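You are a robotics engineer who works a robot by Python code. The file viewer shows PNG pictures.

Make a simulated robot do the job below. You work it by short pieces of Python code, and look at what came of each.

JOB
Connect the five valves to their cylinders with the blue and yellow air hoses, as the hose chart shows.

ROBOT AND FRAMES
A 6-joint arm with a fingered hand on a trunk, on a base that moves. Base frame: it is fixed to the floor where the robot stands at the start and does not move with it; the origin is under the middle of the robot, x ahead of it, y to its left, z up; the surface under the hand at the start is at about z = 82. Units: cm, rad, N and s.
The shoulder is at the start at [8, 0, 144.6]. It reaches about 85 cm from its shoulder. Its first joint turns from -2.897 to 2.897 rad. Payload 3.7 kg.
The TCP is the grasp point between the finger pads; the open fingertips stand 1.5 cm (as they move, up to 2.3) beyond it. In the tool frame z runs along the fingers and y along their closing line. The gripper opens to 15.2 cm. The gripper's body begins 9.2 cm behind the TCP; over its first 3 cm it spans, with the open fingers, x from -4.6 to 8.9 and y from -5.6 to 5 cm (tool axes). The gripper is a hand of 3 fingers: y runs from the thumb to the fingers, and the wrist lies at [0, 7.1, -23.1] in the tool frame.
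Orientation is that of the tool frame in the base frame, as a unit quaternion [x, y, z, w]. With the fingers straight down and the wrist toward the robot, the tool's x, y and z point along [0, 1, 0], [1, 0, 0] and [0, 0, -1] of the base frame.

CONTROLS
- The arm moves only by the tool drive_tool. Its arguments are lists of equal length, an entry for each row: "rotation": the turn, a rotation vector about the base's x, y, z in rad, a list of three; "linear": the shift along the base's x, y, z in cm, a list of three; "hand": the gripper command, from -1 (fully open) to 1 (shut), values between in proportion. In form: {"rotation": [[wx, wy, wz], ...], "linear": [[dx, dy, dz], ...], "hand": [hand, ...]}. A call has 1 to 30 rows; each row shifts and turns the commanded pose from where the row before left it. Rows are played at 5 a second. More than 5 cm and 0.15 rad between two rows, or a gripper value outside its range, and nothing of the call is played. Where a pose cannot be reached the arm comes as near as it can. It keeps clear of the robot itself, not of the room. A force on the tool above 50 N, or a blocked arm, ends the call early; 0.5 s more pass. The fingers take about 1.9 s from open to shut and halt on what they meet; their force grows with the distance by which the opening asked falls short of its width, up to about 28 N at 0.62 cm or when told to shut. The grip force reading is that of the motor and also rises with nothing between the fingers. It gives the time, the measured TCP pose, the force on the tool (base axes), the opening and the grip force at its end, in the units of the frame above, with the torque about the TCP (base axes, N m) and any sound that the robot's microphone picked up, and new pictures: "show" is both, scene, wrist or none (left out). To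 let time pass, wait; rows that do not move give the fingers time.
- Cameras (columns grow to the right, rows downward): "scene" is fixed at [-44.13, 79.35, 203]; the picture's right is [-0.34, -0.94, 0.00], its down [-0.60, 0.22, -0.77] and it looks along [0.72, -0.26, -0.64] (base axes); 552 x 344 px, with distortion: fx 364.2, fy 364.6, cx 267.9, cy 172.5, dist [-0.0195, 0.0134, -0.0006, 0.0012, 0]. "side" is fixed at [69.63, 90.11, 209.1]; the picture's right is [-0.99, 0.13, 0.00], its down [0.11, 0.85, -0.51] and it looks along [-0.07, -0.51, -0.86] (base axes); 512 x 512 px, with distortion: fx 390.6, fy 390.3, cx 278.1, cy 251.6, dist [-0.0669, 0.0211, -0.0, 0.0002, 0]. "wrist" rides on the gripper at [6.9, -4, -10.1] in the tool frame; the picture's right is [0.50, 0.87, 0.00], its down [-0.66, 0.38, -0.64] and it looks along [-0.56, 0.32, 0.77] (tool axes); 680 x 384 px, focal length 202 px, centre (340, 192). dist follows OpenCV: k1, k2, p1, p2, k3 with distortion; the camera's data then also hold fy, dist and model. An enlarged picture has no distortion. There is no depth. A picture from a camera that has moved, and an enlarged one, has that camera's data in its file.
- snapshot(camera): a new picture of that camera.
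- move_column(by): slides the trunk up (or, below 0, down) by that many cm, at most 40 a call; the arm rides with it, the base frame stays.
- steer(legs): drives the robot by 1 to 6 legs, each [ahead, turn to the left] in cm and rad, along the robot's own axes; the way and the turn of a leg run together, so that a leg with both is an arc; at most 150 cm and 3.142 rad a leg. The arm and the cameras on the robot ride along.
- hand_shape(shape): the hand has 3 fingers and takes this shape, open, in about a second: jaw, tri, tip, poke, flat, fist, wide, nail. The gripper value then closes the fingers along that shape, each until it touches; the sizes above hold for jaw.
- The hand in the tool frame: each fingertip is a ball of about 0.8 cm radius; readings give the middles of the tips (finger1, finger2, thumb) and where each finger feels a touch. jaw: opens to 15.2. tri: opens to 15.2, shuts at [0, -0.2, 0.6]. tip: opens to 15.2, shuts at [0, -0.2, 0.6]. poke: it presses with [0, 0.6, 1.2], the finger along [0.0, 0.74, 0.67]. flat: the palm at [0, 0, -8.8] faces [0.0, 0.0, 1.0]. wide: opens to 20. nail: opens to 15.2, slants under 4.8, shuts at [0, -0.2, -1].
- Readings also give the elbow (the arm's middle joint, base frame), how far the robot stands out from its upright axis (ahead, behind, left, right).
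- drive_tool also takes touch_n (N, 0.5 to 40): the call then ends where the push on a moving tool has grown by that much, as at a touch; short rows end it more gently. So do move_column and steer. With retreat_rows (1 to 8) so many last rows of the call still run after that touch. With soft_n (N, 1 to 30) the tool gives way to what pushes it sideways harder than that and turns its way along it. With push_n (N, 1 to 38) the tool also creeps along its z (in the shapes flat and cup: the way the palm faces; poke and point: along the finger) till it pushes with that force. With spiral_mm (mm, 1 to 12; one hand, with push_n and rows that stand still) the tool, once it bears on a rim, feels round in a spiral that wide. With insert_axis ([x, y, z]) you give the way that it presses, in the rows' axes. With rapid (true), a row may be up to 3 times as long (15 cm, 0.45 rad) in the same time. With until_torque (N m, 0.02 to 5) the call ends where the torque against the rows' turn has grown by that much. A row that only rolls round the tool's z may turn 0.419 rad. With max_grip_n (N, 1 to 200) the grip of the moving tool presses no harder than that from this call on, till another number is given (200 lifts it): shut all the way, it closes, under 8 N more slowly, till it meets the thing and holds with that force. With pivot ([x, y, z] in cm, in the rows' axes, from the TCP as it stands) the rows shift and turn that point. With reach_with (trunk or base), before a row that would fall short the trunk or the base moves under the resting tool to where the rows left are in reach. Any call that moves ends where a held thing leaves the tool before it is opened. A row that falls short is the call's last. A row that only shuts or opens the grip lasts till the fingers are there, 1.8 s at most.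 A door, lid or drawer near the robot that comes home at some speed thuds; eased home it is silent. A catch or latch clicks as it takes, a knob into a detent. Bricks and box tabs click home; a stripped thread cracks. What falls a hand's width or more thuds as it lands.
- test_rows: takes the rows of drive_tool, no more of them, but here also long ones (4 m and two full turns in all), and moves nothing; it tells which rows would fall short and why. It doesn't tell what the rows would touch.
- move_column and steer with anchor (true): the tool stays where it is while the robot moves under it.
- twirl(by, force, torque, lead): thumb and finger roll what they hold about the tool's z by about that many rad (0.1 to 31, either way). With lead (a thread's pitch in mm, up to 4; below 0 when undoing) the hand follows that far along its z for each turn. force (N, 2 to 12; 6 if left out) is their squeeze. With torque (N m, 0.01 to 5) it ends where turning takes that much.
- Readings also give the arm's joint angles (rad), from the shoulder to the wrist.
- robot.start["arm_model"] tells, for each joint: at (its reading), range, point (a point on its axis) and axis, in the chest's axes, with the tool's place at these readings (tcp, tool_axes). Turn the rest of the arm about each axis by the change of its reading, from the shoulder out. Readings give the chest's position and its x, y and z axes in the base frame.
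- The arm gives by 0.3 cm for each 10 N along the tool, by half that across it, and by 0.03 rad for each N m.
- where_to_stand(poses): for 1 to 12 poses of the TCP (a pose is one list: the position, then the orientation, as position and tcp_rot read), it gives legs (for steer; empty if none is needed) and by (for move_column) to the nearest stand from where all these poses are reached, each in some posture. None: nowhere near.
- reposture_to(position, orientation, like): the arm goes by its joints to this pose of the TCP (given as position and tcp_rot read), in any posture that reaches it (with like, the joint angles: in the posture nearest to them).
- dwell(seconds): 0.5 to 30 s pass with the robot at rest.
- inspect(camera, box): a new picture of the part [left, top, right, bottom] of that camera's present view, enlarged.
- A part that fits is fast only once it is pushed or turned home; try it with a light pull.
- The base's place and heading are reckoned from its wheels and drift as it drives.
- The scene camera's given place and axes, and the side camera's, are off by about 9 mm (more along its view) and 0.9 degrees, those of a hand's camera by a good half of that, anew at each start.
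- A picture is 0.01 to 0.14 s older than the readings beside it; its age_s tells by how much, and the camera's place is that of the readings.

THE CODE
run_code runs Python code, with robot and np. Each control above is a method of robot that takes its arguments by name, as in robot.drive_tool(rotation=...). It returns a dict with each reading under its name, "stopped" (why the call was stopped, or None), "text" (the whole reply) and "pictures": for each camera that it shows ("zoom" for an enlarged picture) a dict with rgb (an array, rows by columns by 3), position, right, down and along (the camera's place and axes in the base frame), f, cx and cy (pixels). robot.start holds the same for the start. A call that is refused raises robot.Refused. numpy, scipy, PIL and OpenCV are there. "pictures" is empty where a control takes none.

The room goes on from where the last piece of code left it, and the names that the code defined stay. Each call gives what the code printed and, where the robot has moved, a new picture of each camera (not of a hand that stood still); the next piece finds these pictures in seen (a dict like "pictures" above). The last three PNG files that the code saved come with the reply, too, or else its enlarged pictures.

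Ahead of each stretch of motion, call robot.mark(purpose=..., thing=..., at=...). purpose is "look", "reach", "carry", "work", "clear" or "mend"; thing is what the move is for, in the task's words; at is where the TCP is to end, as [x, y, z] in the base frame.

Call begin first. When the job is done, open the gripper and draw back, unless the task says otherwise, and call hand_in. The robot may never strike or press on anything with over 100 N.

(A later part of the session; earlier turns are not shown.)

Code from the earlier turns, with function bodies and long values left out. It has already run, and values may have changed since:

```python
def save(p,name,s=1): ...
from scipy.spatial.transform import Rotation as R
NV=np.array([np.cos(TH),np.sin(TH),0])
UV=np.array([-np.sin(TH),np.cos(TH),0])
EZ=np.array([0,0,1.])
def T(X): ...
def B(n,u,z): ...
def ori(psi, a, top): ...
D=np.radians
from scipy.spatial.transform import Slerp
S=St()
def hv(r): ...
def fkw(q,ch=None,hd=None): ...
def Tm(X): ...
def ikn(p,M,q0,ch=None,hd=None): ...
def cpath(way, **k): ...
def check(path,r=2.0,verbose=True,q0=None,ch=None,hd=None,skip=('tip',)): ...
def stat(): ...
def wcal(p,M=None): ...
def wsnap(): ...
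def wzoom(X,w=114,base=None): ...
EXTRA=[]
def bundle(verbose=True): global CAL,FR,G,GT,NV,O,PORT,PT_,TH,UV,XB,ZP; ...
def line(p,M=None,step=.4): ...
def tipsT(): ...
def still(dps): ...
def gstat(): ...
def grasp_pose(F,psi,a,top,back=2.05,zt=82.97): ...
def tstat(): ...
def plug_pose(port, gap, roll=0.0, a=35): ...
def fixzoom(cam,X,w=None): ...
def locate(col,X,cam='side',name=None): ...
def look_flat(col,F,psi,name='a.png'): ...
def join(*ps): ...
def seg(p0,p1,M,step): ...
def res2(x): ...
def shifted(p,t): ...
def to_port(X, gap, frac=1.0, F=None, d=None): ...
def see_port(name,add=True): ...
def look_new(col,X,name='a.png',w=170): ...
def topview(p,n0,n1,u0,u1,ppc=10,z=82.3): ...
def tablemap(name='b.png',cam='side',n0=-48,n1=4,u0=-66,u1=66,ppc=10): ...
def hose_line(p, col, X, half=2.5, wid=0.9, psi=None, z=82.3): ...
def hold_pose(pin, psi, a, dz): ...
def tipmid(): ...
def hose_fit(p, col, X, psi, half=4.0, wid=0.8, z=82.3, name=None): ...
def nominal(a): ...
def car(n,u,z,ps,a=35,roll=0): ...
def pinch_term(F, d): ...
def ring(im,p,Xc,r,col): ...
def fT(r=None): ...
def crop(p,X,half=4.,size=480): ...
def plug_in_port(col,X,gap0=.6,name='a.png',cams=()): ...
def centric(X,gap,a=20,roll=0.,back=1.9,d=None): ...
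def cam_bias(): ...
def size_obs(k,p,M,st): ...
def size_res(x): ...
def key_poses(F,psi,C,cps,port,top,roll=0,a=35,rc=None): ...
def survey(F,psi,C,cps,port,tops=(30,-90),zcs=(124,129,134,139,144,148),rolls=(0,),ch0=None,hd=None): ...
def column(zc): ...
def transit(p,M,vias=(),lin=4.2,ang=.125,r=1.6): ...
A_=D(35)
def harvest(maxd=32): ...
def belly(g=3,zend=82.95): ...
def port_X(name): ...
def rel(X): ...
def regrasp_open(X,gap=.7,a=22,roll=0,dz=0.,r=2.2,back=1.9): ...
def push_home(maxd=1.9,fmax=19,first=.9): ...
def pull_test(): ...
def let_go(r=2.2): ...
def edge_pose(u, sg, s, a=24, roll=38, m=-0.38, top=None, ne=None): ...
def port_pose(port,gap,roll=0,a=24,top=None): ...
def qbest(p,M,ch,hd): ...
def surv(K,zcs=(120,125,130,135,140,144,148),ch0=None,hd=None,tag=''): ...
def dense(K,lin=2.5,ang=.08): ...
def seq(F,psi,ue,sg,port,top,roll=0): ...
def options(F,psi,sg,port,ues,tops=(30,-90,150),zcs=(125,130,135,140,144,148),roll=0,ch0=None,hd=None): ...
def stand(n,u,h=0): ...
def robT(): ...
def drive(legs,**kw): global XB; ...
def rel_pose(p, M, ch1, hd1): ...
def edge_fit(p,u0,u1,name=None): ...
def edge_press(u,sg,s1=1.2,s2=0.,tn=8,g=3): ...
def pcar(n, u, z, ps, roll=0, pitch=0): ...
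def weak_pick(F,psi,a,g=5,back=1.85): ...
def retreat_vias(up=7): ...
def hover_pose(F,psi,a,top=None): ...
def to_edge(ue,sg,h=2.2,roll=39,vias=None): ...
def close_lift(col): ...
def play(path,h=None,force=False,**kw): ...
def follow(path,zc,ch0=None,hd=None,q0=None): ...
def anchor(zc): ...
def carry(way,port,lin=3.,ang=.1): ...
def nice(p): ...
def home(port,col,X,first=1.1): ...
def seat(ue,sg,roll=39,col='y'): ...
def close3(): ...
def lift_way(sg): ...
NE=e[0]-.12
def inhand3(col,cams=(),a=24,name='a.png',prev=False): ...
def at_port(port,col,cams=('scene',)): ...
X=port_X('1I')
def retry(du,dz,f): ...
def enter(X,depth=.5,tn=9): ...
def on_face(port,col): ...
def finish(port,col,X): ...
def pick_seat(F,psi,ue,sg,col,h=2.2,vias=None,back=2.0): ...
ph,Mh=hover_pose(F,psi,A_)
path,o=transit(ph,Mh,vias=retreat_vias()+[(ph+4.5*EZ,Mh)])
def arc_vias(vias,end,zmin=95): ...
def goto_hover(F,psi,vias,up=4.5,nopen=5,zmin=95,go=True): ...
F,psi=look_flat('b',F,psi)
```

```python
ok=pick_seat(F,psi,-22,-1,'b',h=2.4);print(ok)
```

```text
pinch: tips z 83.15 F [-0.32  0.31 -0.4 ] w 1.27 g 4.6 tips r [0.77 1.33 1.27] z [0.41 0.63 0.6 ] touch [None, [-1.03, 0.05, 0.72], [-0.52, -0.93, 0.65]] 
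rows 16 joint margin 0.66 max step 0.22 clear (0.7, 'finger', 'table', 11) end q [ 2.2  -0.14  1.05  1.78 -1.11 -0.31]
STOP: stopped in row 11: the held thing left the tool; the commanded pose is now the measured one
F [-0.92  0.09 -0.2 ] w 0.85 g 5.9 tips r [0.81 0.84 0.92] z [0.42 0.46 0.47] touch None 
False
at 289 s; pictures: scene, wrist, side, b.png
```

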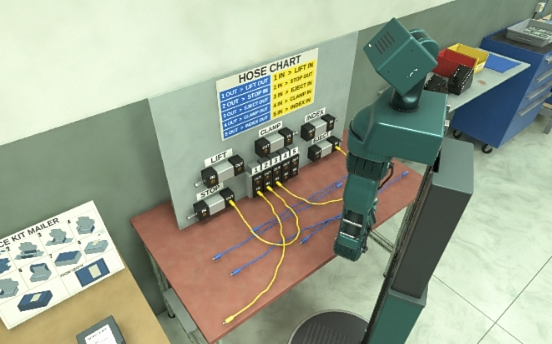

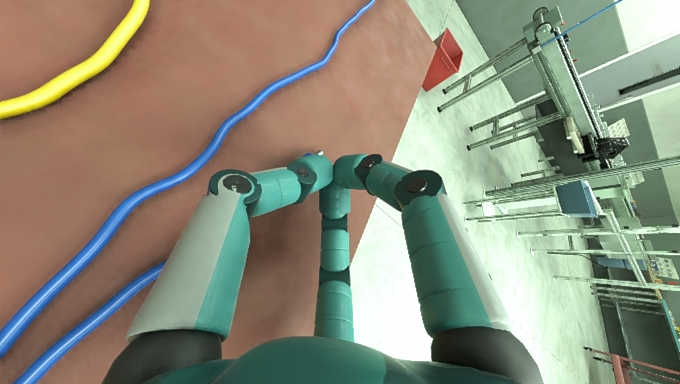

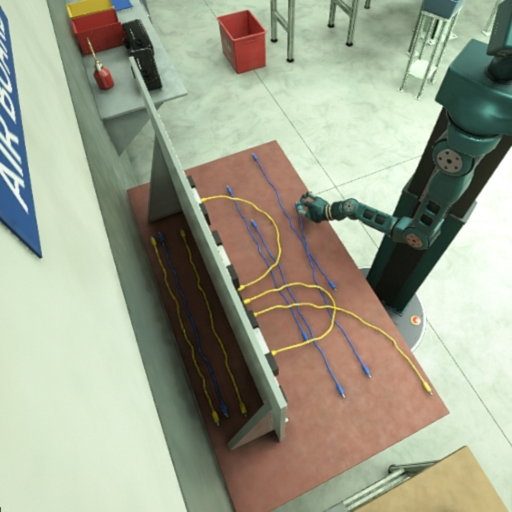

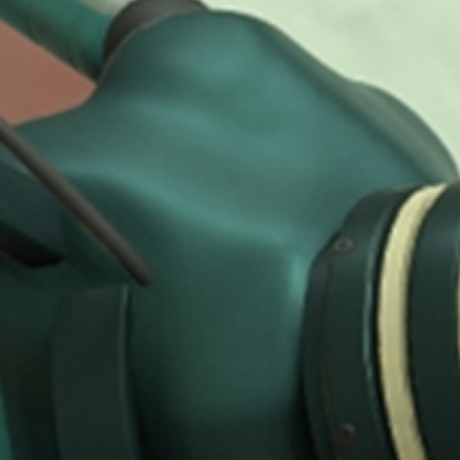

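```python
stat();tstat();S.wp=wsnap();b=wcal(S.wp)
tv=topview(b,-46,-28,-34,-10,30,z=82.5);save(tv,'b.png')
p=fixzoom('side',B(-37,-22,82.6),100);save(topview(p,-46,-28,-34,-10,30,z=82.5),'c.png')
```

```text
T [-38.41 -23.98  86.5 ] err [0. 0. 0.] 0.000 F [-0.92  0.09 -0.2 ] q [ 1.66 -0.14  1.46  1.04 -0.53  0.57] zc 143.16 tips r [0.81 0.84 0.92] z [0.42 0.46 0.47] grip 5.9 
F [-0.92  0.09 -0.2 ] w 0.85 g 5.9 tips r [0.81 0.84 0.92] z [0.42 0.46 0.47] touch None 
 tips [[-38.68, -24.75, 86.92], [-38.93, -24.14, 85.71], [-37.47, -24.2, 86.14]] touch None
at 289 s; pictures: b.png, c.png
```

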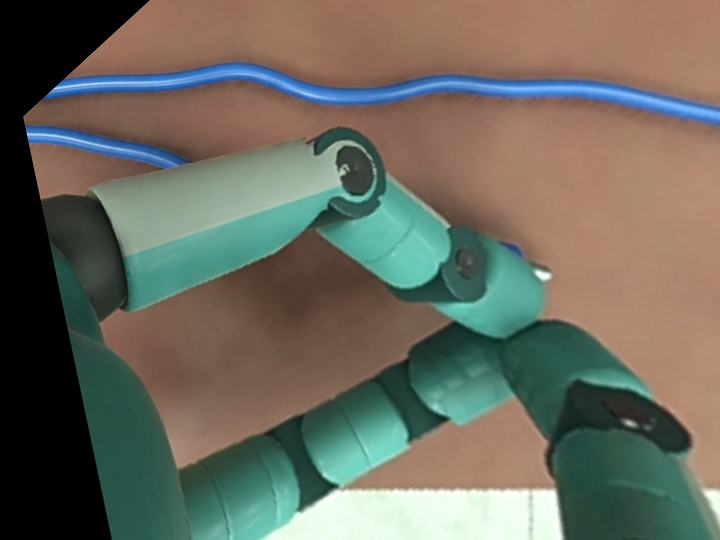

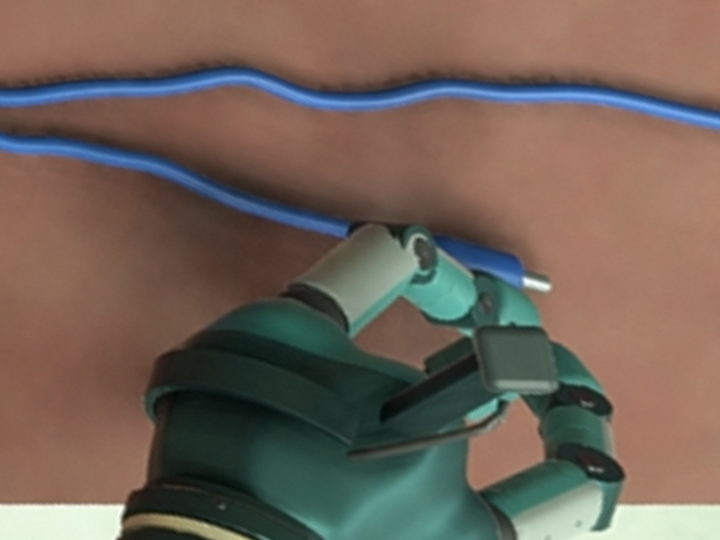

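```python
def weak_pick(F,psi,a,g=5,back=2.0):
    pg,Mg=grasp_pose(F,psi,a,S.top,back=back);pg=pg+(S.cp-S.p)*[1,1,0]
    robot.mark(purpose='reach',thing=S.thing,at=pg.tolist())
    r=play(join(line(pg+1.0*EZ,Mg,.7),seg(pg+1.0*EZ,pg-.5*EZ,Mg,.3)),touch_n=3.5);zt=np.sort(tipsT()[:,2])[:2]
    if zt.mean()>83.04:
        print('tips high',zt,fT());play(line(S.cp-(zt.mean()-82.8)*EZ,None,.12));zt=np.sort(tipsT()[:,2])[:2]
    r=play(still([0*EZ]*3),hv(1.24),max_grip_n=g);print('pinch: tips z',zt,end=' ');gstat()
    t=S.r.get('touch');lo=[i for i,t_ in enumerate((30,150,-90)) if t_!=S.top];rr=np.hypot(S.tips[lo,0],S.tips[lo,1]).mean()
    return bool(t) and sum(v is not None for v in t)>=2 and rr>1.42
def to_edge(ue,sg,h=2.2,roll=39,vias=None):
    pe,Me=edge_pose(ue,sg,1.9,roll=roll,m=-.15)
    robot.mark(purpose='carry',thing=S.thing,at=pe.tolist())
    dist=np.linalg.norm((pe-S.cp)[:2]);way=[(S.cp+min(1.2,.25*dist)*EZ,S.cM)];sl=Slerp([0,1],R.from_matrix([S.cM,Me]))
    if vias is None:
        for t,tr in(((.4,.25),(.8,.7)) if dist>8 else ((.45,.35),)):
            mid=S.cp*(1-t)+pe*t;mid[2]=S.cp[2]+h;way.append((mid,sl(tr).as_matrix()))
    else: way+=vias
    path=cpath(way+[(pe,Me)],lin=1.6,ang=.065);o=check(path,1.4);assert o and o[0]>.02 and o[1]<.33
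    play(path,max_grip_n=6);gstat();t=S.r.get('touch');return bool(t) and sum(v is not None for v in t)>=2
F,psi=B(-36.9,-27.3,82.66),D(-103)
options(F,psi,-1,'2O',(-24,),tops=(30,),zcs=(141,143.2))
ph,Mh=hover_pose(F,psi,A_);robot.mark(purpose='mend',thing=S.thing,at=ph.tolist())
path=cpath([(ph,Mh)],lin=2,ang=.09,ease=1);check(path);play(join(path,(path[0][-1:],path[1][-1:])),hv(1.62));stat()
F,psi=look_flat('b',F,psi)
```

```text
top 30 ue -24  zc141 m0.67 st0.31 q4 -0.8>-1.3; zc143 m0.58 st0.36 q4 -0.7>-1.2;
rows 5 joint margin 1.01 max step 0.36 clear (2.0, 'finger', 'table', 0) end q [ 1.36  0.01  1.45 -0.04 -0.67  1.71]
T [-35.41 -24.81  86.73] err [0.08 0.08 0.07] 0.007 F [ 0.1  -0.66  0.5 ] q [ 1.36  0.02  1.44 -0.05 -0.67  1.72] zc 143.2 tips r [1.62 1.5  1.68] z [0.69 0.61 0.65] grip 0.0 
flat [-36.85 -26.76] yaw -104.4 shift [0.05 0.54] inl 66 e 0.84
at 291 s; pictures: scene, wrist, side, a.png
```

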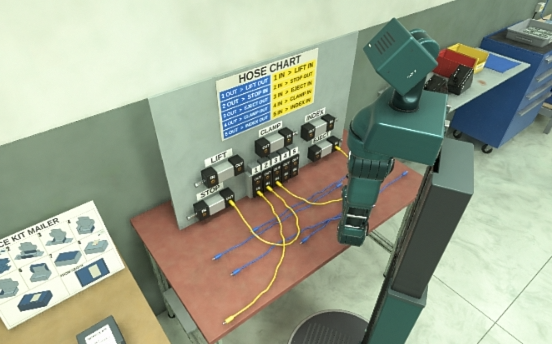

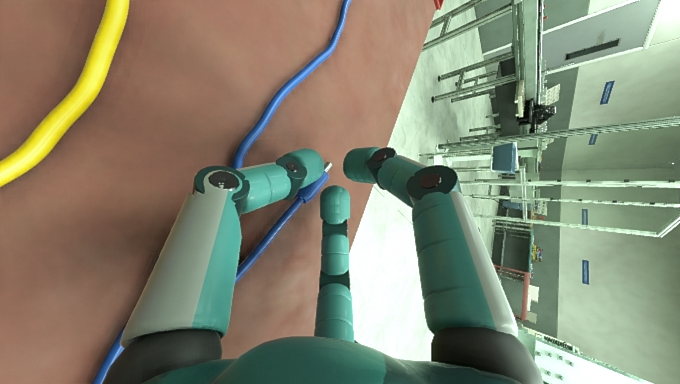

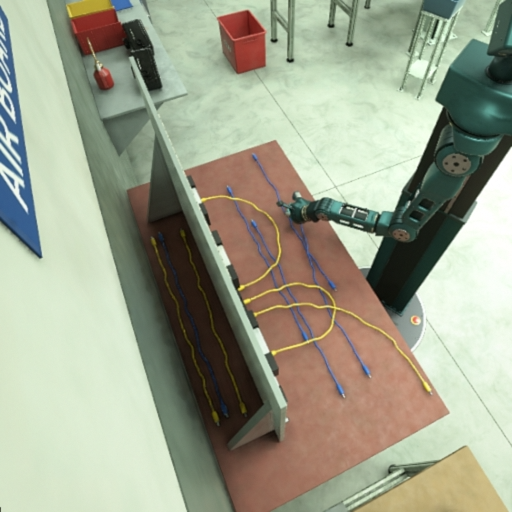

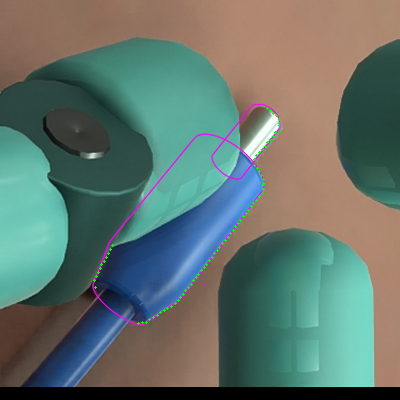

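```python
F,psi=look_flat('b',F,psi)
ok=pick_seat(F,psi,-23,-1,'b',h=1.9);print(ok)
```

```text
flat [-36.86 -26.75] yaw -104.4 shift [-0.  0.] inl 66 e 0.83
pinch: tips z [82.84 82.88] F [0.09 0.6  1.9 ] w 1.32 g 3.0 tips r [1.19 1.42 1.46] z [0.48 0.61 0.62] touch [None, [-1.17, 0.2, 0.67], [-0.43, -1.05, 0.63]] 
rows 15 joint margin 0.69 max step 0.27 clear (1.4, 'finger', 'table', 7) end q [ 2.18 -0.11  1.03  1.79 -1.1  -0.32]
F [-0.15 -0.48 -0.5 ] w 1.41 g 3.3 tips r [1.19 1.64 1.4 ] z [0.48 0.6  0.55] touch [None, [-1.16, 0.2, 0.84], [-0.56, -1.02, 0.7]] 
sunk, stopped False s 0.15 side -0.05
F [-2.48  0.8   4.5 ] w 1.77 g 0.1 tips r [1.37 1.64 1.58] z [0.45 0.6  0.57] touch [[0.67, 0.47, 0.89], [-1.49, 0.24, 1.31], [-0.23, -1.02, 0.36]] 
 tips [[-46.07, -23.62, 83.75], [-45.91, -22.88, 81.24], [-43.75, -22.87, 83.03]] touch [[-45.72, -23.8, 83.16], [-45.15, -23.39, 81.06], [-44.32, -22.71, 82.77]]
True
at 300 s; pictures: scene, wrist, side, a.png, c.png, b.png
```

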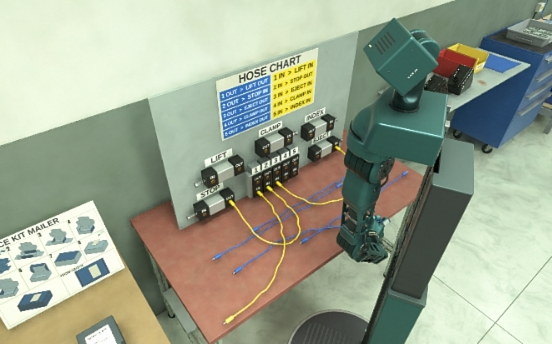

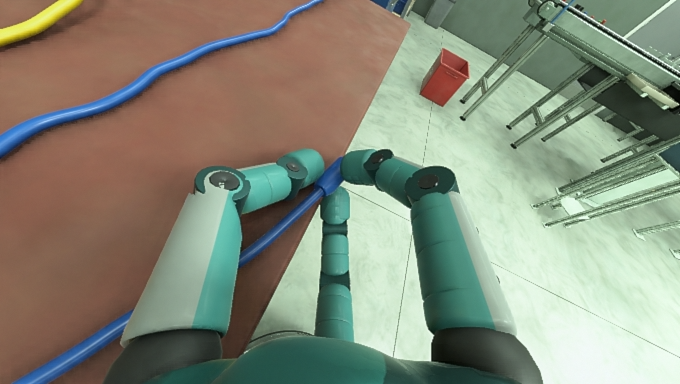

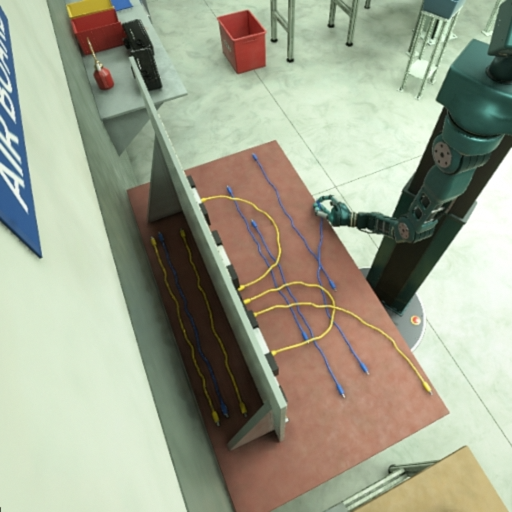

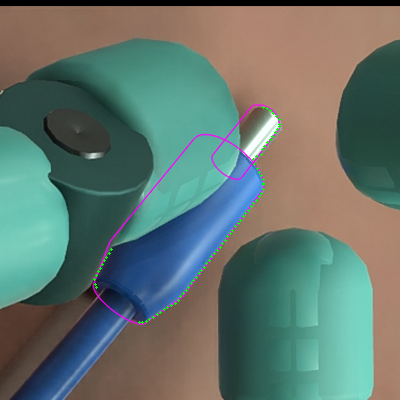

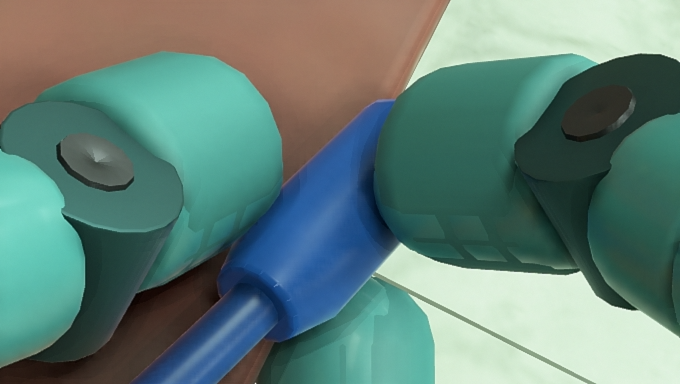

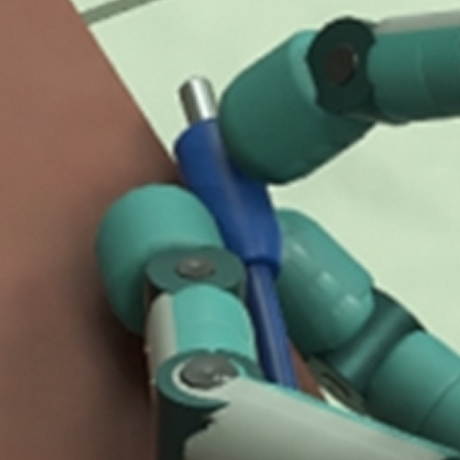

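```python
play(still([.05*S.up-.05*NV]*2+[0*EZ]*2),hv(1.0),max_grip_n=16);tstat()
F_,d_=inhand3('b',cams=('side',))
```

```text
F [-4.09  1.32  0.  ] w 1.65 g 13.7 tips r [1.37 1.24 1.33] z [0.45 0.53 0.46] touch [[0.68, 0.51, 0.72], [-0.66, 0.26, 0.63], [0.0, -0.78, 0.18]] 
 tips [[-46.18, -23.56, 83.59], [-45.85, -22.82, 81.45], [-44.12, -22.75, 82.82]] touch [[-45.91, -23.6, 83.05], [-45.54, -23.0, 81.88], [-44.73, -22.61, 82.83]]
in hand: moved [ 0.01 -0.   -0.02] turned 0.1 beta 25.2 inl [30, 26] | yaw -99.0 pitch -9.3 tip [-45.8  -26.05  82.12] offs [array([ 0.12,  0.03, -0.05])]
 lower tips behind F 2.06 top 1.35 dist [1.3, 1.3, 1.15] side -12.5
at 302 s; pictures: scene, wrist, side, a.png
```

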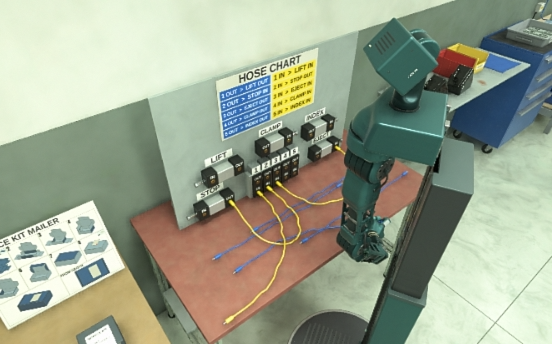

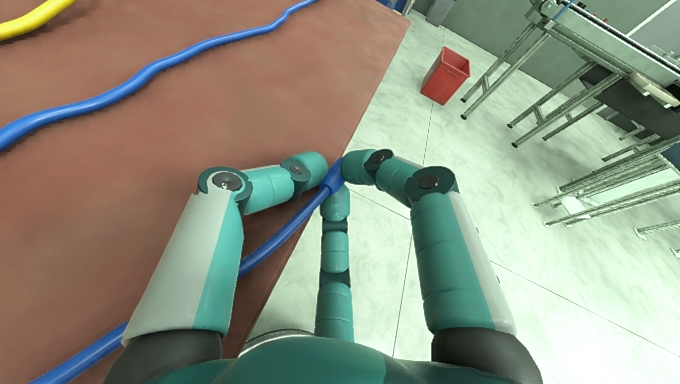

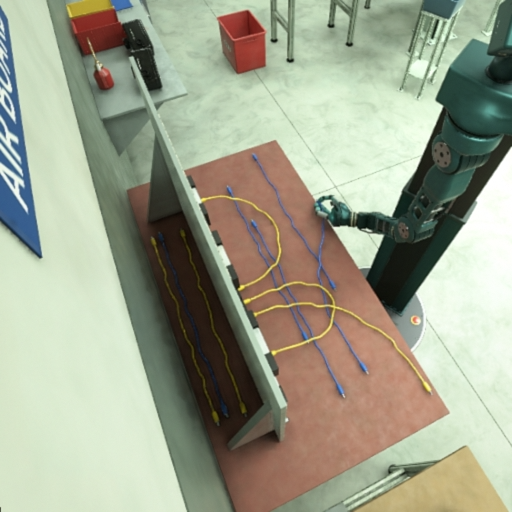

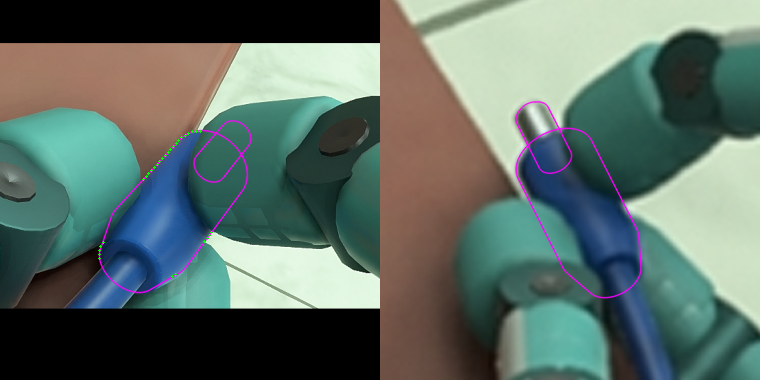

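```python
pp,Mp=plug_pose('2O',2.2,0,24)
carry([(S.cp+.7*S.up+.2*EZ-.15*NV,S.cM),lift_way(-1)[1],pcar(-33,-15,91,-62,15),pcar(-16,1,93.5,-14,0),pcar(-7.2,5.4,92.6,0),(pp,Mp)],'2O')
X=at_port('2O','b',cams=('side','scene'))
```

```text
rows 25 joint margin 0.46 max step 0.14 clear (1.6, 'palm', 'table', 0) end q [ 1.05  0.31  1.12  0.95 -1.44 -0.23]
body/joint margin (0.46, 0.14)
T [-5.82  5.48 92.57] err [-0.13  0.    0.1 ] 0.008 F [-0.36  0.85  0.1 ] q [ 1.06  0.29  1.14  0.96 -1.45 -0.23] zc 143.13 tips r [1.42 1.19 1.33] z [0.44 0.52 0.46] grip 10.7 
F [-0.36  0.85  0.1 ] w 1.6 g 10.7 tips r [1.42 1.19 1.33] z [0.44 0.52 0.46] touch [[0.69, 0.42, 0.55], [-0.46, 0.29, 0.41], [-0.02, -0.72, 0.37]] 
ports [('1O', [0.22, 0.14, -0.06]), ('4O', [0.5, -0.45, -0.15]), ('5I', [0.56, -0.75, -0.39])]
2O seen [-0.06  5.74 92.39] model [ 0.    5.62 92.29] e 0.37 n 138
in hand: moved [-0.01 -0.34 -0.07] turned 10.0 beta 17.2 inl [35, 53, 27] | yaw 8.2 pitch -5.0 tip [-2.59  6.09 92.14] offs [array([ 0.06,  0.07, -0.01]), array([ 0.01,  0.04, -0.  ])]
 lower tips behind F 1.84 top 1.29 dist [1.38, 1.27, 1.22] side -3.9
rel [ 2.56 -0.36  0.24]
at 307 s; pictures: scene, wrist, side, a.png, b.png
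```

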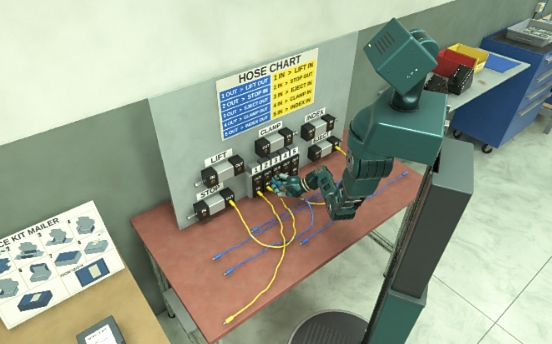

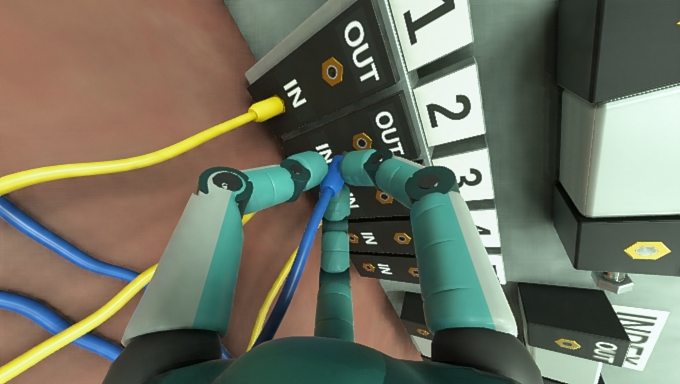

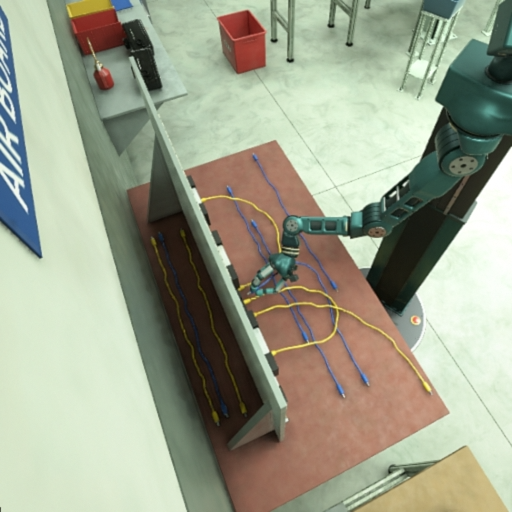

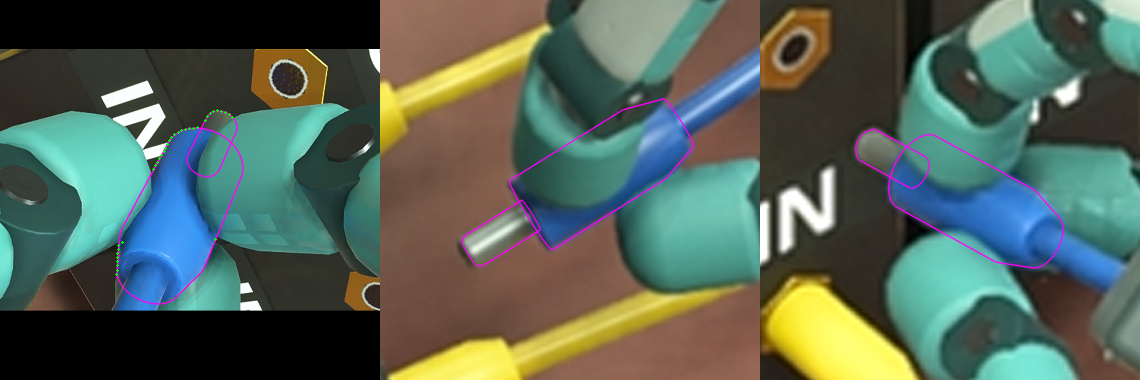

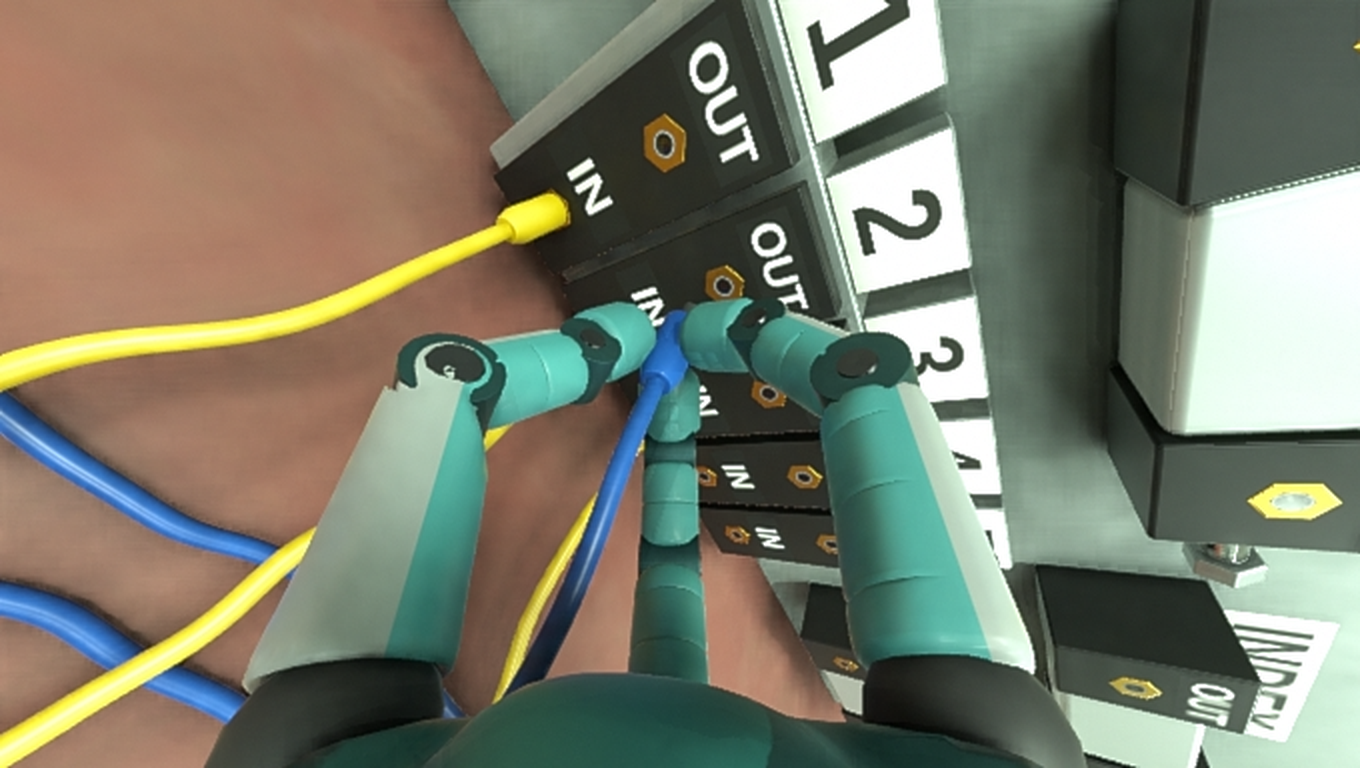

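```python
def line_up(port,col,X,gap=1.2,cams=('side','scene')):
    pn,Mn=to_port(X,gap);play(line(pn,Mn,.6));X=port_X(port);inhand3(col,cams=cams,prev=True);print('rel',rel(X));return X
X=line_up('2O','b',X)
if np.abs(rel(X)[1:]).max()<.3: print(finish('2O','b',X))
```

```text
2O seen [-0.24  5.72 92.46] model [ 0.    5.62 92.29] e 0.97 n 124
in hand: moved [-0.01 -0.1  -0.04] turned 1.4 beta 15.8 inl [34, 50, 24] | yaw 0.6 pitch -1.3 tip [-1.29  5.87 92.25] offs [array([-0.07,  0.  ,  0.02]), array([-0.01,  0.01, -0.01])]
 lower tips behind F 1.77 top 1.27 dist [1.39, 1.32, 1.17] side -3.5
rel [ 1.17 -0.2   0.15]
entered 0.34, stopped False F [-3.8   0.28  1.5 ] w 1.72 g 16.3 tips r [1.28 1.19 1.27] z [0.29 0.52 0.37] touch [[0.77, 0.37, 0.52], [-0.51, 0.26, 0.45], [-0.03, -0.76, 0.32]] 
 push 1.03 moved 0.62 [-13.   -1.8   1.4] None
HEARD snap
 push 1.33 moved 0.95 [-12.5  -0.7   1.2] snap
F [-12.52  -0.68   1.2 ] w 1.78 g 24.1 tips r [1.2  1.07 1.27] z [0.33 0.32 0.37] touch [[0.81, 0.22, 0.66], [-0.56, 0.32, 0.36], [-0.06, -0.8, 0.34]] 
pull [ 7.6 -0.2 -1.2] moved -0.04
F [ 0.6  -0.41  0.  ] w 2.73 g 0.1 tips r [2.14 2.19 2.02] z [0.58 0.61 0.64] touch None 
gap 0.13 yaw 1.7 pitch 1.1 inl [78]
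6 seated
True
at 318 s; pictures: scene, wrist, side, a.png, c.png
```

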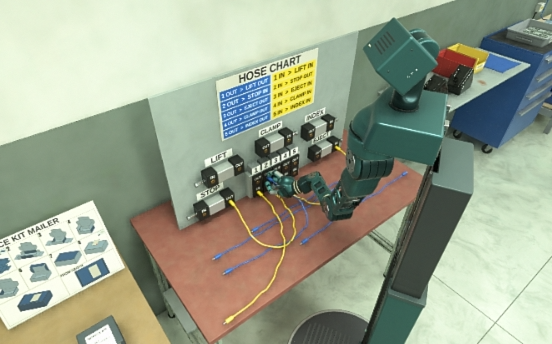

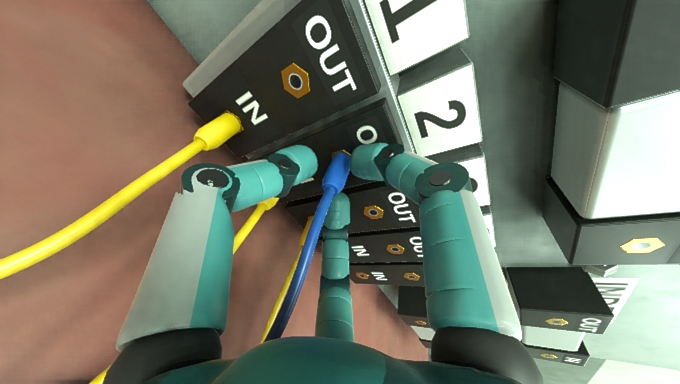

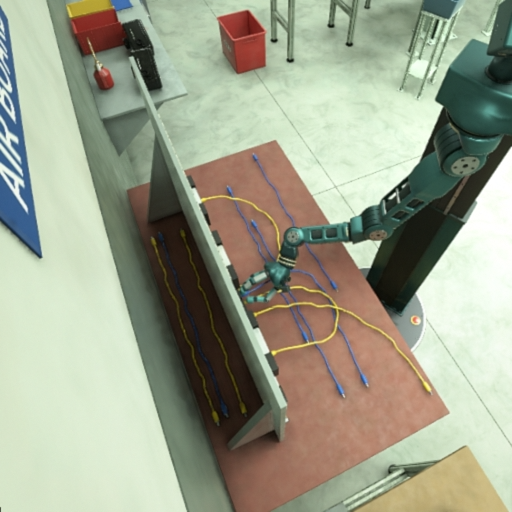

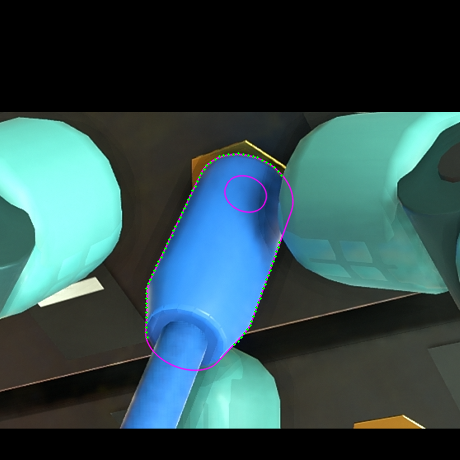

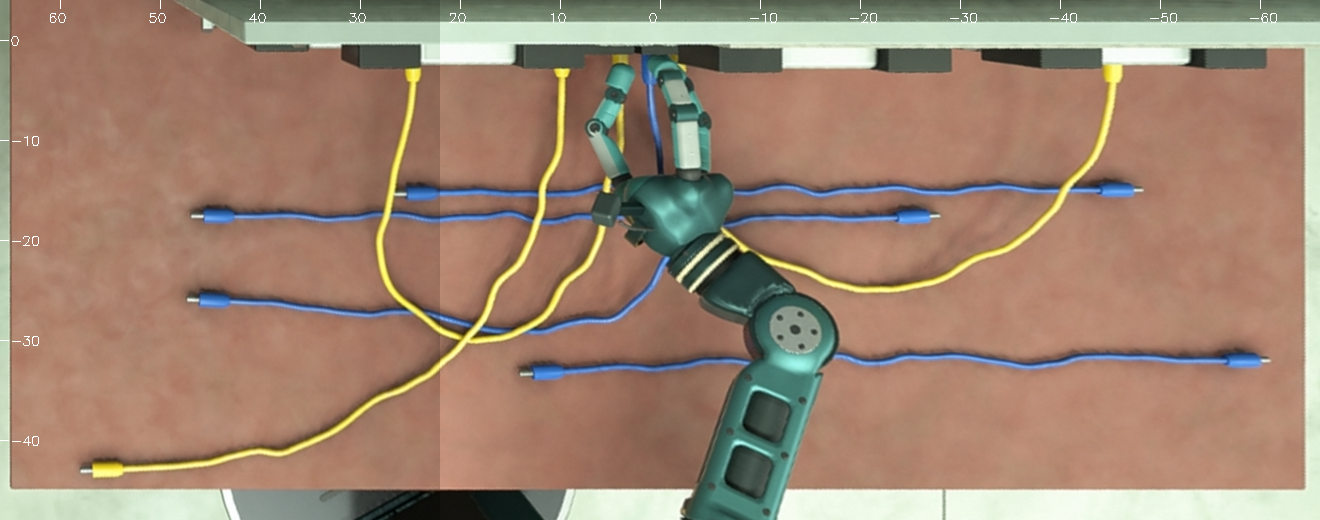

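```python
def seq(F,psi,ue,sg,port,top,roll=0,a=20):
    pg,Mg=grasp_pose(F,psi,D(35),top);pe,Me=edge_pose(ue,sg,0,top=top);pp,Mp=port_pose(port,3,roll,a=a,top=top);p1,_=edge_pose(ue,sg,1.9,top=top)
    M1=ori(sg*D(80),D(a),top);mid=(pe*.7+pp*.3);mid[2]=max(88,mid[2])
    return [(pg+3*EZ,Mg),(pg,Mg),(pg+1.5*EZ,Mg),(p1,Me),(pe,Me),(p1+1.5*EZ,Me),(mid,M1),(pp,Mp),port_pose(port,-1.3,roll,a=a,top=top)]
def options(F,psi,sg,port,ues,tops=(30,),zcs=(120,124,128,132,136,140,144,148),roll=0,ch0=None,hd=None,tag=''):
    for top in tops:
        for ue in ues:
            path=dense(seq(F,psi,ue,sg,port,top,roll));s=''
            for zc in zcs:
                for o in follow(path,zc,ch0,hd):
                    if o[0]>0 and o[1]<.5: s+=' %d:%.2f(%.1f)'%(zc,o[0],o[3][4])
            print(tag,port,'top',top,'ue',ue,s)
for n,u,h in((-64,-2,0),(-64,-8,0),(-64,-14,0),(-64,-20,0),(-68,-12,0)):
    ch,hd=stand(n,u,h);print('== stand',n,u,h);kw=dict(ch0=ch,hd=hd)
    options(B(-25.8,46,82.66),D(87),1,'STOP_IN',(40,),**kw)
    options(B(-42.8,56.7,82.66),D(90),1,'LIFT_IN',(52,),**kw)
    options(B(-33.1,12.6,82.66),D(92),1,'1O',(22,30),**kw)
    options(B(-32,-44,82.66),D(-90),-1,'LIFT_OUT',(-38,),**kw)
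```

```text
== stand -64 -2 0
 STOP_IN top 30 ue 40  124:0.05(-0.8) 128:0.14(-0.7) 132:0.24(-0.5) 136:0.21(-0.3)
 LIFT_IN top 30 ue 52  120:0.19(-1.5) 124:0.28(-1.4) 128:0.38(-1.3) 132:0.49(-1.2) 136:0.60(-1.1) 140:0.33(-0.9)
 1O top 30 ue 22 
 1O top 30 ue 30  148:0.04(-0.5)
 LIFT_OUT top 30 ue -38 
== stand -64 -8 0
 STOP_IN top 30 ue 40  120:0.10(-0.8) 124:0.19(-0.7) 128:0.28(-0.5)
 LIFT_IN top 30 ue 52  120:0.33(-1.4) 124:0.42(-1.3) 128:0.52(-1.2) 132:0.41(-1.1)
 1O top 30 ue 22  148:0.12(-0.4)
 1O top 30 ue 30  148:0.12(-0.4)
 LIFT_OUT top 30 ue -38 
== stand -64 -14 0
 STOP_IN top 30 ue 40 
 LIFT_IN top 30 ue 52  120:0.45(-1.2) 124:0.20(-1.2)
 1O top 30 ue 22  144:0.08(-0.4) 148:0.23(-0.3)
 1O top 30 ue 30  144:0.08(-0.4) 148:0.23(-0.3)
 LIFT_OUT top 30 ue -38 
== stand -64 -20 0
 STOP_IN top 30 ue 40 
 LIFT_IN top 30 ue 52 
 1O top 30 ue 22  140:0.08(-0.5) 144:0.21(-0.3)
 1O top 30 ue 30  140:0.08(-0.5) 144:0.21(-0.3)
 LIFT_OUT top 30 ue -38 
== stand -68 -12 0
 STOP_IN top 30 ue 40 
 LIFT_IN top 30 ue 52  120:0.45(-1.2) 124:0.26(-1.1)
 1O top 30 ue 22  144:0.06(-0.4) 148:0.13(-0.3)
 1O top 30 ue 30  144:0.06(-0.4) 148:0.13(-0.3)
 LIFT_OUT top 30 ue -38
at 318 s; pictures: none, as the robot has not moved
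```

```python
for n,u,h in((-63,-9,28),(-63.7,-7,12),(-64,-5,0)):
    ch,hd=stand(n,u,h);print('== stand',n,u,h);kw=dict(ch0=ch,hd=hd)
    options(B(-25.8,46,82.66),D(87),1,'STOP_IN',(36,40),**kw)
    options(B(-42.8,56.7,82.66),D(90),1,'LIFT_IN',(52,),**kw)
    options(B(-33.1,12.6,82.66),D(92),1,'1O',(26,30),**kw)
    surv([grasp_pose(B(-32,-44,82.66),D(-90),A_,30),edge_pose(-40,-1,0),port_pose('LIFT_OUT',3,a=20),port_pose('LIFT_OUT',-1.3,a=20)],zcs=(128,136,144,148),**kw)
```

```text
== stand -63 -9 28
 STOP_IN top 30 ue 36  120:0.04(-0.9) 124:0.12(-0.8) 128:0.21(-0.6) 132:0.27(-0.4)
 STOP_IN top 30 ue 40  120:0.04(-0.9) 124:0.12(-0.8) 128:0.21(-0.6) 132:0.27(-0.4)
 LIFT_IN top 30 ue 52  120:0.26(-1.5) 124:0.35(-1.4) 128:0.45(-1.2) 132:0.56(-1.1) 136:0.38(-1.0)
 1O top 30 ue 26  148:0.05(-0.5)
 1O top 30 ue 30  148:0.08(-0.5)
 zc 128:  0.55 e2.0  0.1  1.5 | 0.66 e1.9  1.5  0.3 | 0.47 e2.1  0.1  1.3 | 0.56 e1.9  0.2  1.3 |
 zc 136:  0.83 e1.7  0.2  1.4 | 0.66 e1.5  1.6 -0.0 | 0.62 e1.9  0.1  1.3 | 0.77 e1.8  0.2  1.2 |
 zc 144:  1.11 e1.4  0.2  1.3 | 0.66 e0.9  1.8 -0.4 | 0.83 e1.7  0.1  1.2 | 0.98 e1.6  0.2  1.1 |
 zc 148:  1.10 e1.1  0.3  1.2 |     far           | 0.96 e1.6  0.2  1.2 | 1.11 e1.5  0.2  1.1 |
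== stand -63.7 -7 12
 STOP_IN top 30 ue 36  120:0.04(-0.9) 124:0.12(-0.8) 128:0.21(-0.6) 132:0.26(-0.4)
 STOP_IN top 30 ue 40  120:0.04(-0.9) 124:0.12(-0.8) 128:0.21(-0.6) 132:0.26(-0.4)
 LIFT_IN top 30 ue 52  120:0.27(-1.5) 124:0.36(-1.4) 128:0.46(-1.2) 132:0.56(-1.1) 136:0.37(-1.0)
 1O top 30 ue 26  148:0.08(-0.5)
 1O top 30 ue 30  148:0.08(-0.5)
 zc 128:  0.54 e2.0  0.1  1.5 | 0.69 e1.9  1.5  0.3 | 0.47 e2.1  0.1  1.3 | 0.56 e1.9  0.2  1.3 |
 zc 136:  0.83 e1.7  0.2  1.4 | 0.82 e1.5  1.6 -0.0 | 0.62 e1.9  0.1  1.3 | 0.77 e1.8  0.2  1.2 |
 zc 144:  1.11 e1.4  0.2  1.3 | 0.86 e0.9  1.8 -0.4 | 0.83 e1.7  0.1  1.2 | 0.98 e1.6  0.2  1.2 |
 zc 148:  1.10 e1.1  0.3  1.2 |     far           | 0.96 e1.6  0.2  1.2 | 1.11 e1.5  0.2  1.1 |
== stand -64 -5 0
 STOP_IN top 30 ue 36  120:0.03(-0.9) 124:0.11(-0.8) 128:0.21(-0.6) 132:0.29(-0.4)
 STOP_IN top 30 ue 40  120:0.03(-0.9) 124:0.11(-0.8) 128:0.21(-0.6) 132:0.29(-0.4)
 LIFT_IN top 30 ue 52  120:0.26(-1.5) 124:0.35(-1.4) 128:0.45(-1.3) 132:0.56(-1.1) 136:0.40(-1.0)
 1O top 30 ue 26  148:0.08(-0.5)
 1O top 30 ue 30  148:0.08(-0.5)
 zc 128:  0.55 e2.0  0.1  1.5 | 0.69 e1.9  1.5  0.3 | 0.47 e2.1  0.1  1.3 | 0.56 e1.9  0.2  1.3 |
 zc 136:  0.84 e1.7  0.2  1.4 | 0.83 e1.5  1.6 -0.0 | 0.61 e2.0  0.1  1.3 | 0.76 e1.8  0.2  1.2 |
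 zc 144:  1.12 e1.4  0.2  1.3 | 0.87 e0.9  1.8 -0.4 | 0.82 e1.7  0.2  1.2 | 0.97 e1.6  0.2  1.1 |
 zc 148:  1.09 e1.1  0.3  1.2 |     far           | 0.96 e1.6  0.2  1.2 | 1.11 e1.5  0.3  1.1 |
at 318 s; pictures: none, as the robot has not moved
```

```python
def shift_base(n1,u1,h1):
    n0,u0,h0=robT();dn,du=n1-n0,u1-u0;a=np.degrees(np.arctan2(du,dn));d=np.hypot(dn,du);w=lambda x:(x+180)%360-180
    if abs(w(a-h0))+abs(w(h1-a))>abs(w(a+180-h0))+abs(w(h1-a-180)): a+=180;d=-d
    legs=[[0,D(w(a-h0))],[d,0],[0,D(w(h1-a))]];print(legs);return drive([l for l in legs if abs(l[0])+abs(l[1])>.02])
pt,Mt=B(-27,40,107),ori(D(55),D(30),30)
path,o=transit(pt,Mt,vias=retreat_vias());print(Tm(path[0])[::2].round(0).tolist());assert o[0]>.05
robot.mark(purpose='clear',thing='blue hose in valve 2 OUT',at=pt.tolist())
n=len(path[0]);play(path,[hv(2.2)]*6+[hv(1.62)]*(n-6));stat()
robot.mark(purpose='reach',thing='blue hose plug',at=hover_pose(B(-25.8,46,82.66),D(87),A_)[0].tolist())
shift_base(-64.5,-8,15);column(130.5);stat()
tablemap();harvest(50)
```

```text
rows 15 joint margin 0.04 max step 0.22 clear (3.9, 'finger', 'valves', 0) end q [ 0.26 -0.04  2.24  0.95 -1.96  0.49]
  low 93.3 n max -3.3
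[[-3.0, 5.0, 93.0], [-8.0, 5.0, 98.0], [-11.0, 10.0, 102.0], [-13.0, 17.0, 104.0], [-15.0, 25.0, 106.0], [-19.0, 31.0, 106.0], [-24.0, 37.0, 107.0], [-27.0, 40.0, 107.0]]
Traceback (most recent call last):
  File "code152", line 6, in <module>
    path,o=transit(pt,Mt,vias=retreat_vias());print(Tm(path[0])[::2].round(0).tolist());assert o[0]>.05
                                                                                               ^^^^^^^^
AssertionError
at 318 s; pictures: none, as the robot has not moved
```

```python
pt,Mt=B(-20,38,106),ori(D(45),D(28),30)
path,o=transit(pt,Mt,vias=retreat_vias());assert o[0]>.05
robot.mark(purpose='clear',thing='blue hose in valve 2 OUT',at=pt.tolist())
n=len(path[0]);play(path,[hv(2.2)]*6+[hv(1.62)]*(n-6));stat()
robot.mark(purpose='reach',thing='blue hose plug',at=hover_pose(B(-25.8,46,82.66),D(87),A_)[0].tolist())
shift_base(-64.5,-8,15);column(130.5);stat()
tablemap();harvest(50)
```

```text
rows 14 joint margin 0.19 max step 0.22 clear (3.9, 'finger', 'valves', 0) end q [ 0.33  0.03  2.09  0.9  -1.82  0.47]
  low 93.3 n max -3.3
T [-20.26  37.76 105.82] err [-0.17 -0.31 -0.18] 0.001 F [ 0.19 -0.06  0.7 ] q [ 0.34  0.02  2.1   0.9  -1.82  0.46] zc 143.25 tips r [1.59 1.66 1.73] z [0.65 0.64 0.63] grip 0.1 
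[[0, np.float64(1.0254747574516725)], [np.float64(-19.433006610719605), 0], [0, np.float64(-1.2638559240820888)]]
robot [-64.4  -7.6  15.5]
T [-15.78   7.49  93.26] err [0.08 0.11 0.05] 0.000 F [-0.31 -0.32  0.4 ] q [ 0.34  0.02  2.09  0.9  -1.82  0.46] zc 130.69 tips r [1.59 1.66 1.73] z [0.65 0.64 0.63] grip 0.1 
ports [('1O', [-0.25, 0.51, 0.08]), ('4I', [0.0, 0.42, -0.03]), ('5I', [0.22, 0.22, -0.16])]
at 331 s; pictures: scene, wrist, side, b.png
```

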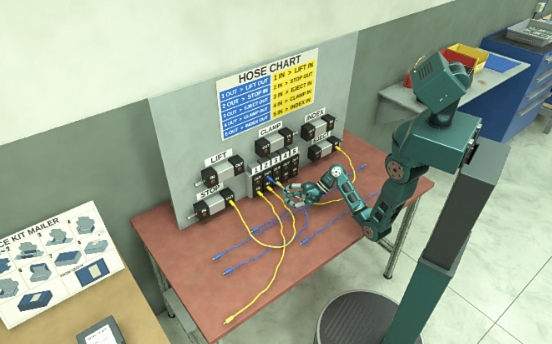

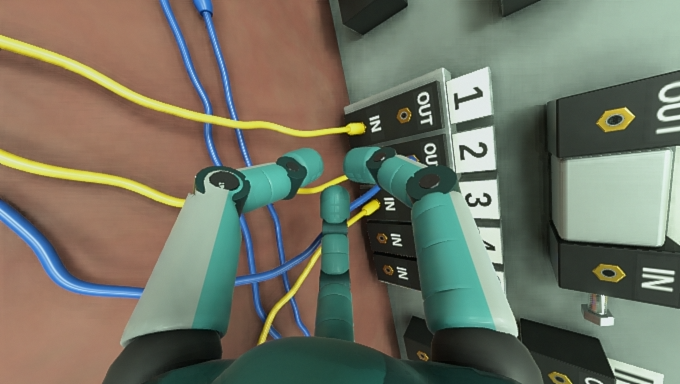

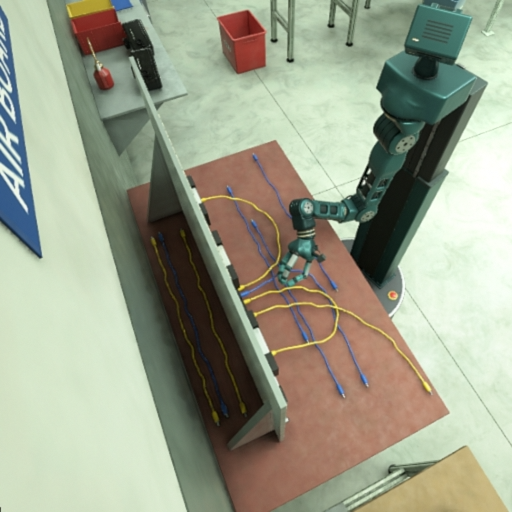

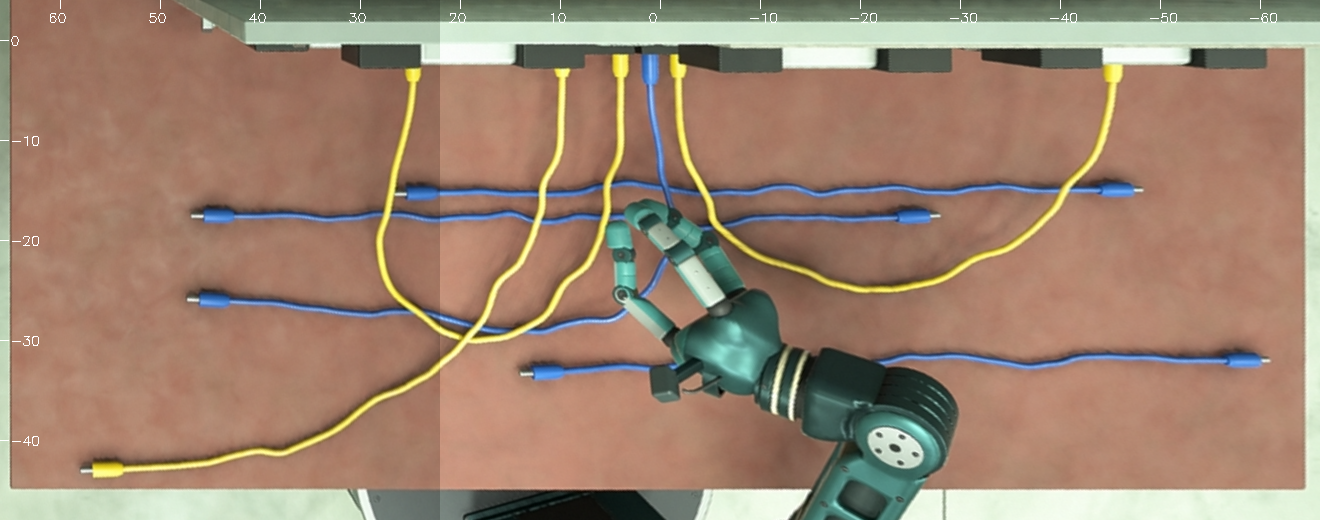

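```python
EXTRA.append(lambda x:[(x[62+3*i]-x[59+3*i])/.008 for i in range(3,(len(x)-62)//3)]);bundle(False);print(FR*[100,1,1])
F,psi,im=locate('b',B(-25.9,44.6,82.66))
ph,Mh=hover_pose(F,psi,A_)
path=cpath([(B(-20,26,94),ori(D(58),D(31),30)),(ph+4*EZ,Mh),(ph,Mh)],lin=4,ang=.12);o=check(path,1.6);assert o[0]>.03
robot.mark(purpose='reach',thing=S.thing,at=ph.tolist());play(path);stat()
F,psi=look_flat('b',F,psi);e=edge_fit(wcal(S.wp),30,62,'c.png');save(S.wp,'b.png',2)
```

```text
[[31.04 77.76 31.22]
 [31.17 77.59 31.06]
 [31.31 77.82 30.71]
 [31.52 77.6  31.14]]
side F [-25.75  46.1 ] yaw 86.3 e 0.60
rows 14 joint margin 0.15 max step 0.17 clear (3.7, 'finger', 'table', 13) end q [-0.48  0.57  1.09  0.8  -1.7   0.08]
T [-26.75  43.47  86.54] err [-0.02 -0.01 -0.12] 0.006 F [-0.66 -1.05 -0.6 ] q [-0.47  0.56  1.11  0.8  -1.7   0.09] zc 130.69 tips r [1.59 1.66 1.73] z [0.65 0.64 0.63] grip 0.0 
flat [-25.51  46.1 ] yaw 86.9 shift [ 0.25 -0.  ] inl 69 e 0.75
at 334 s; pictures: scene, wrist, side, a.png, c.png, b.png
```

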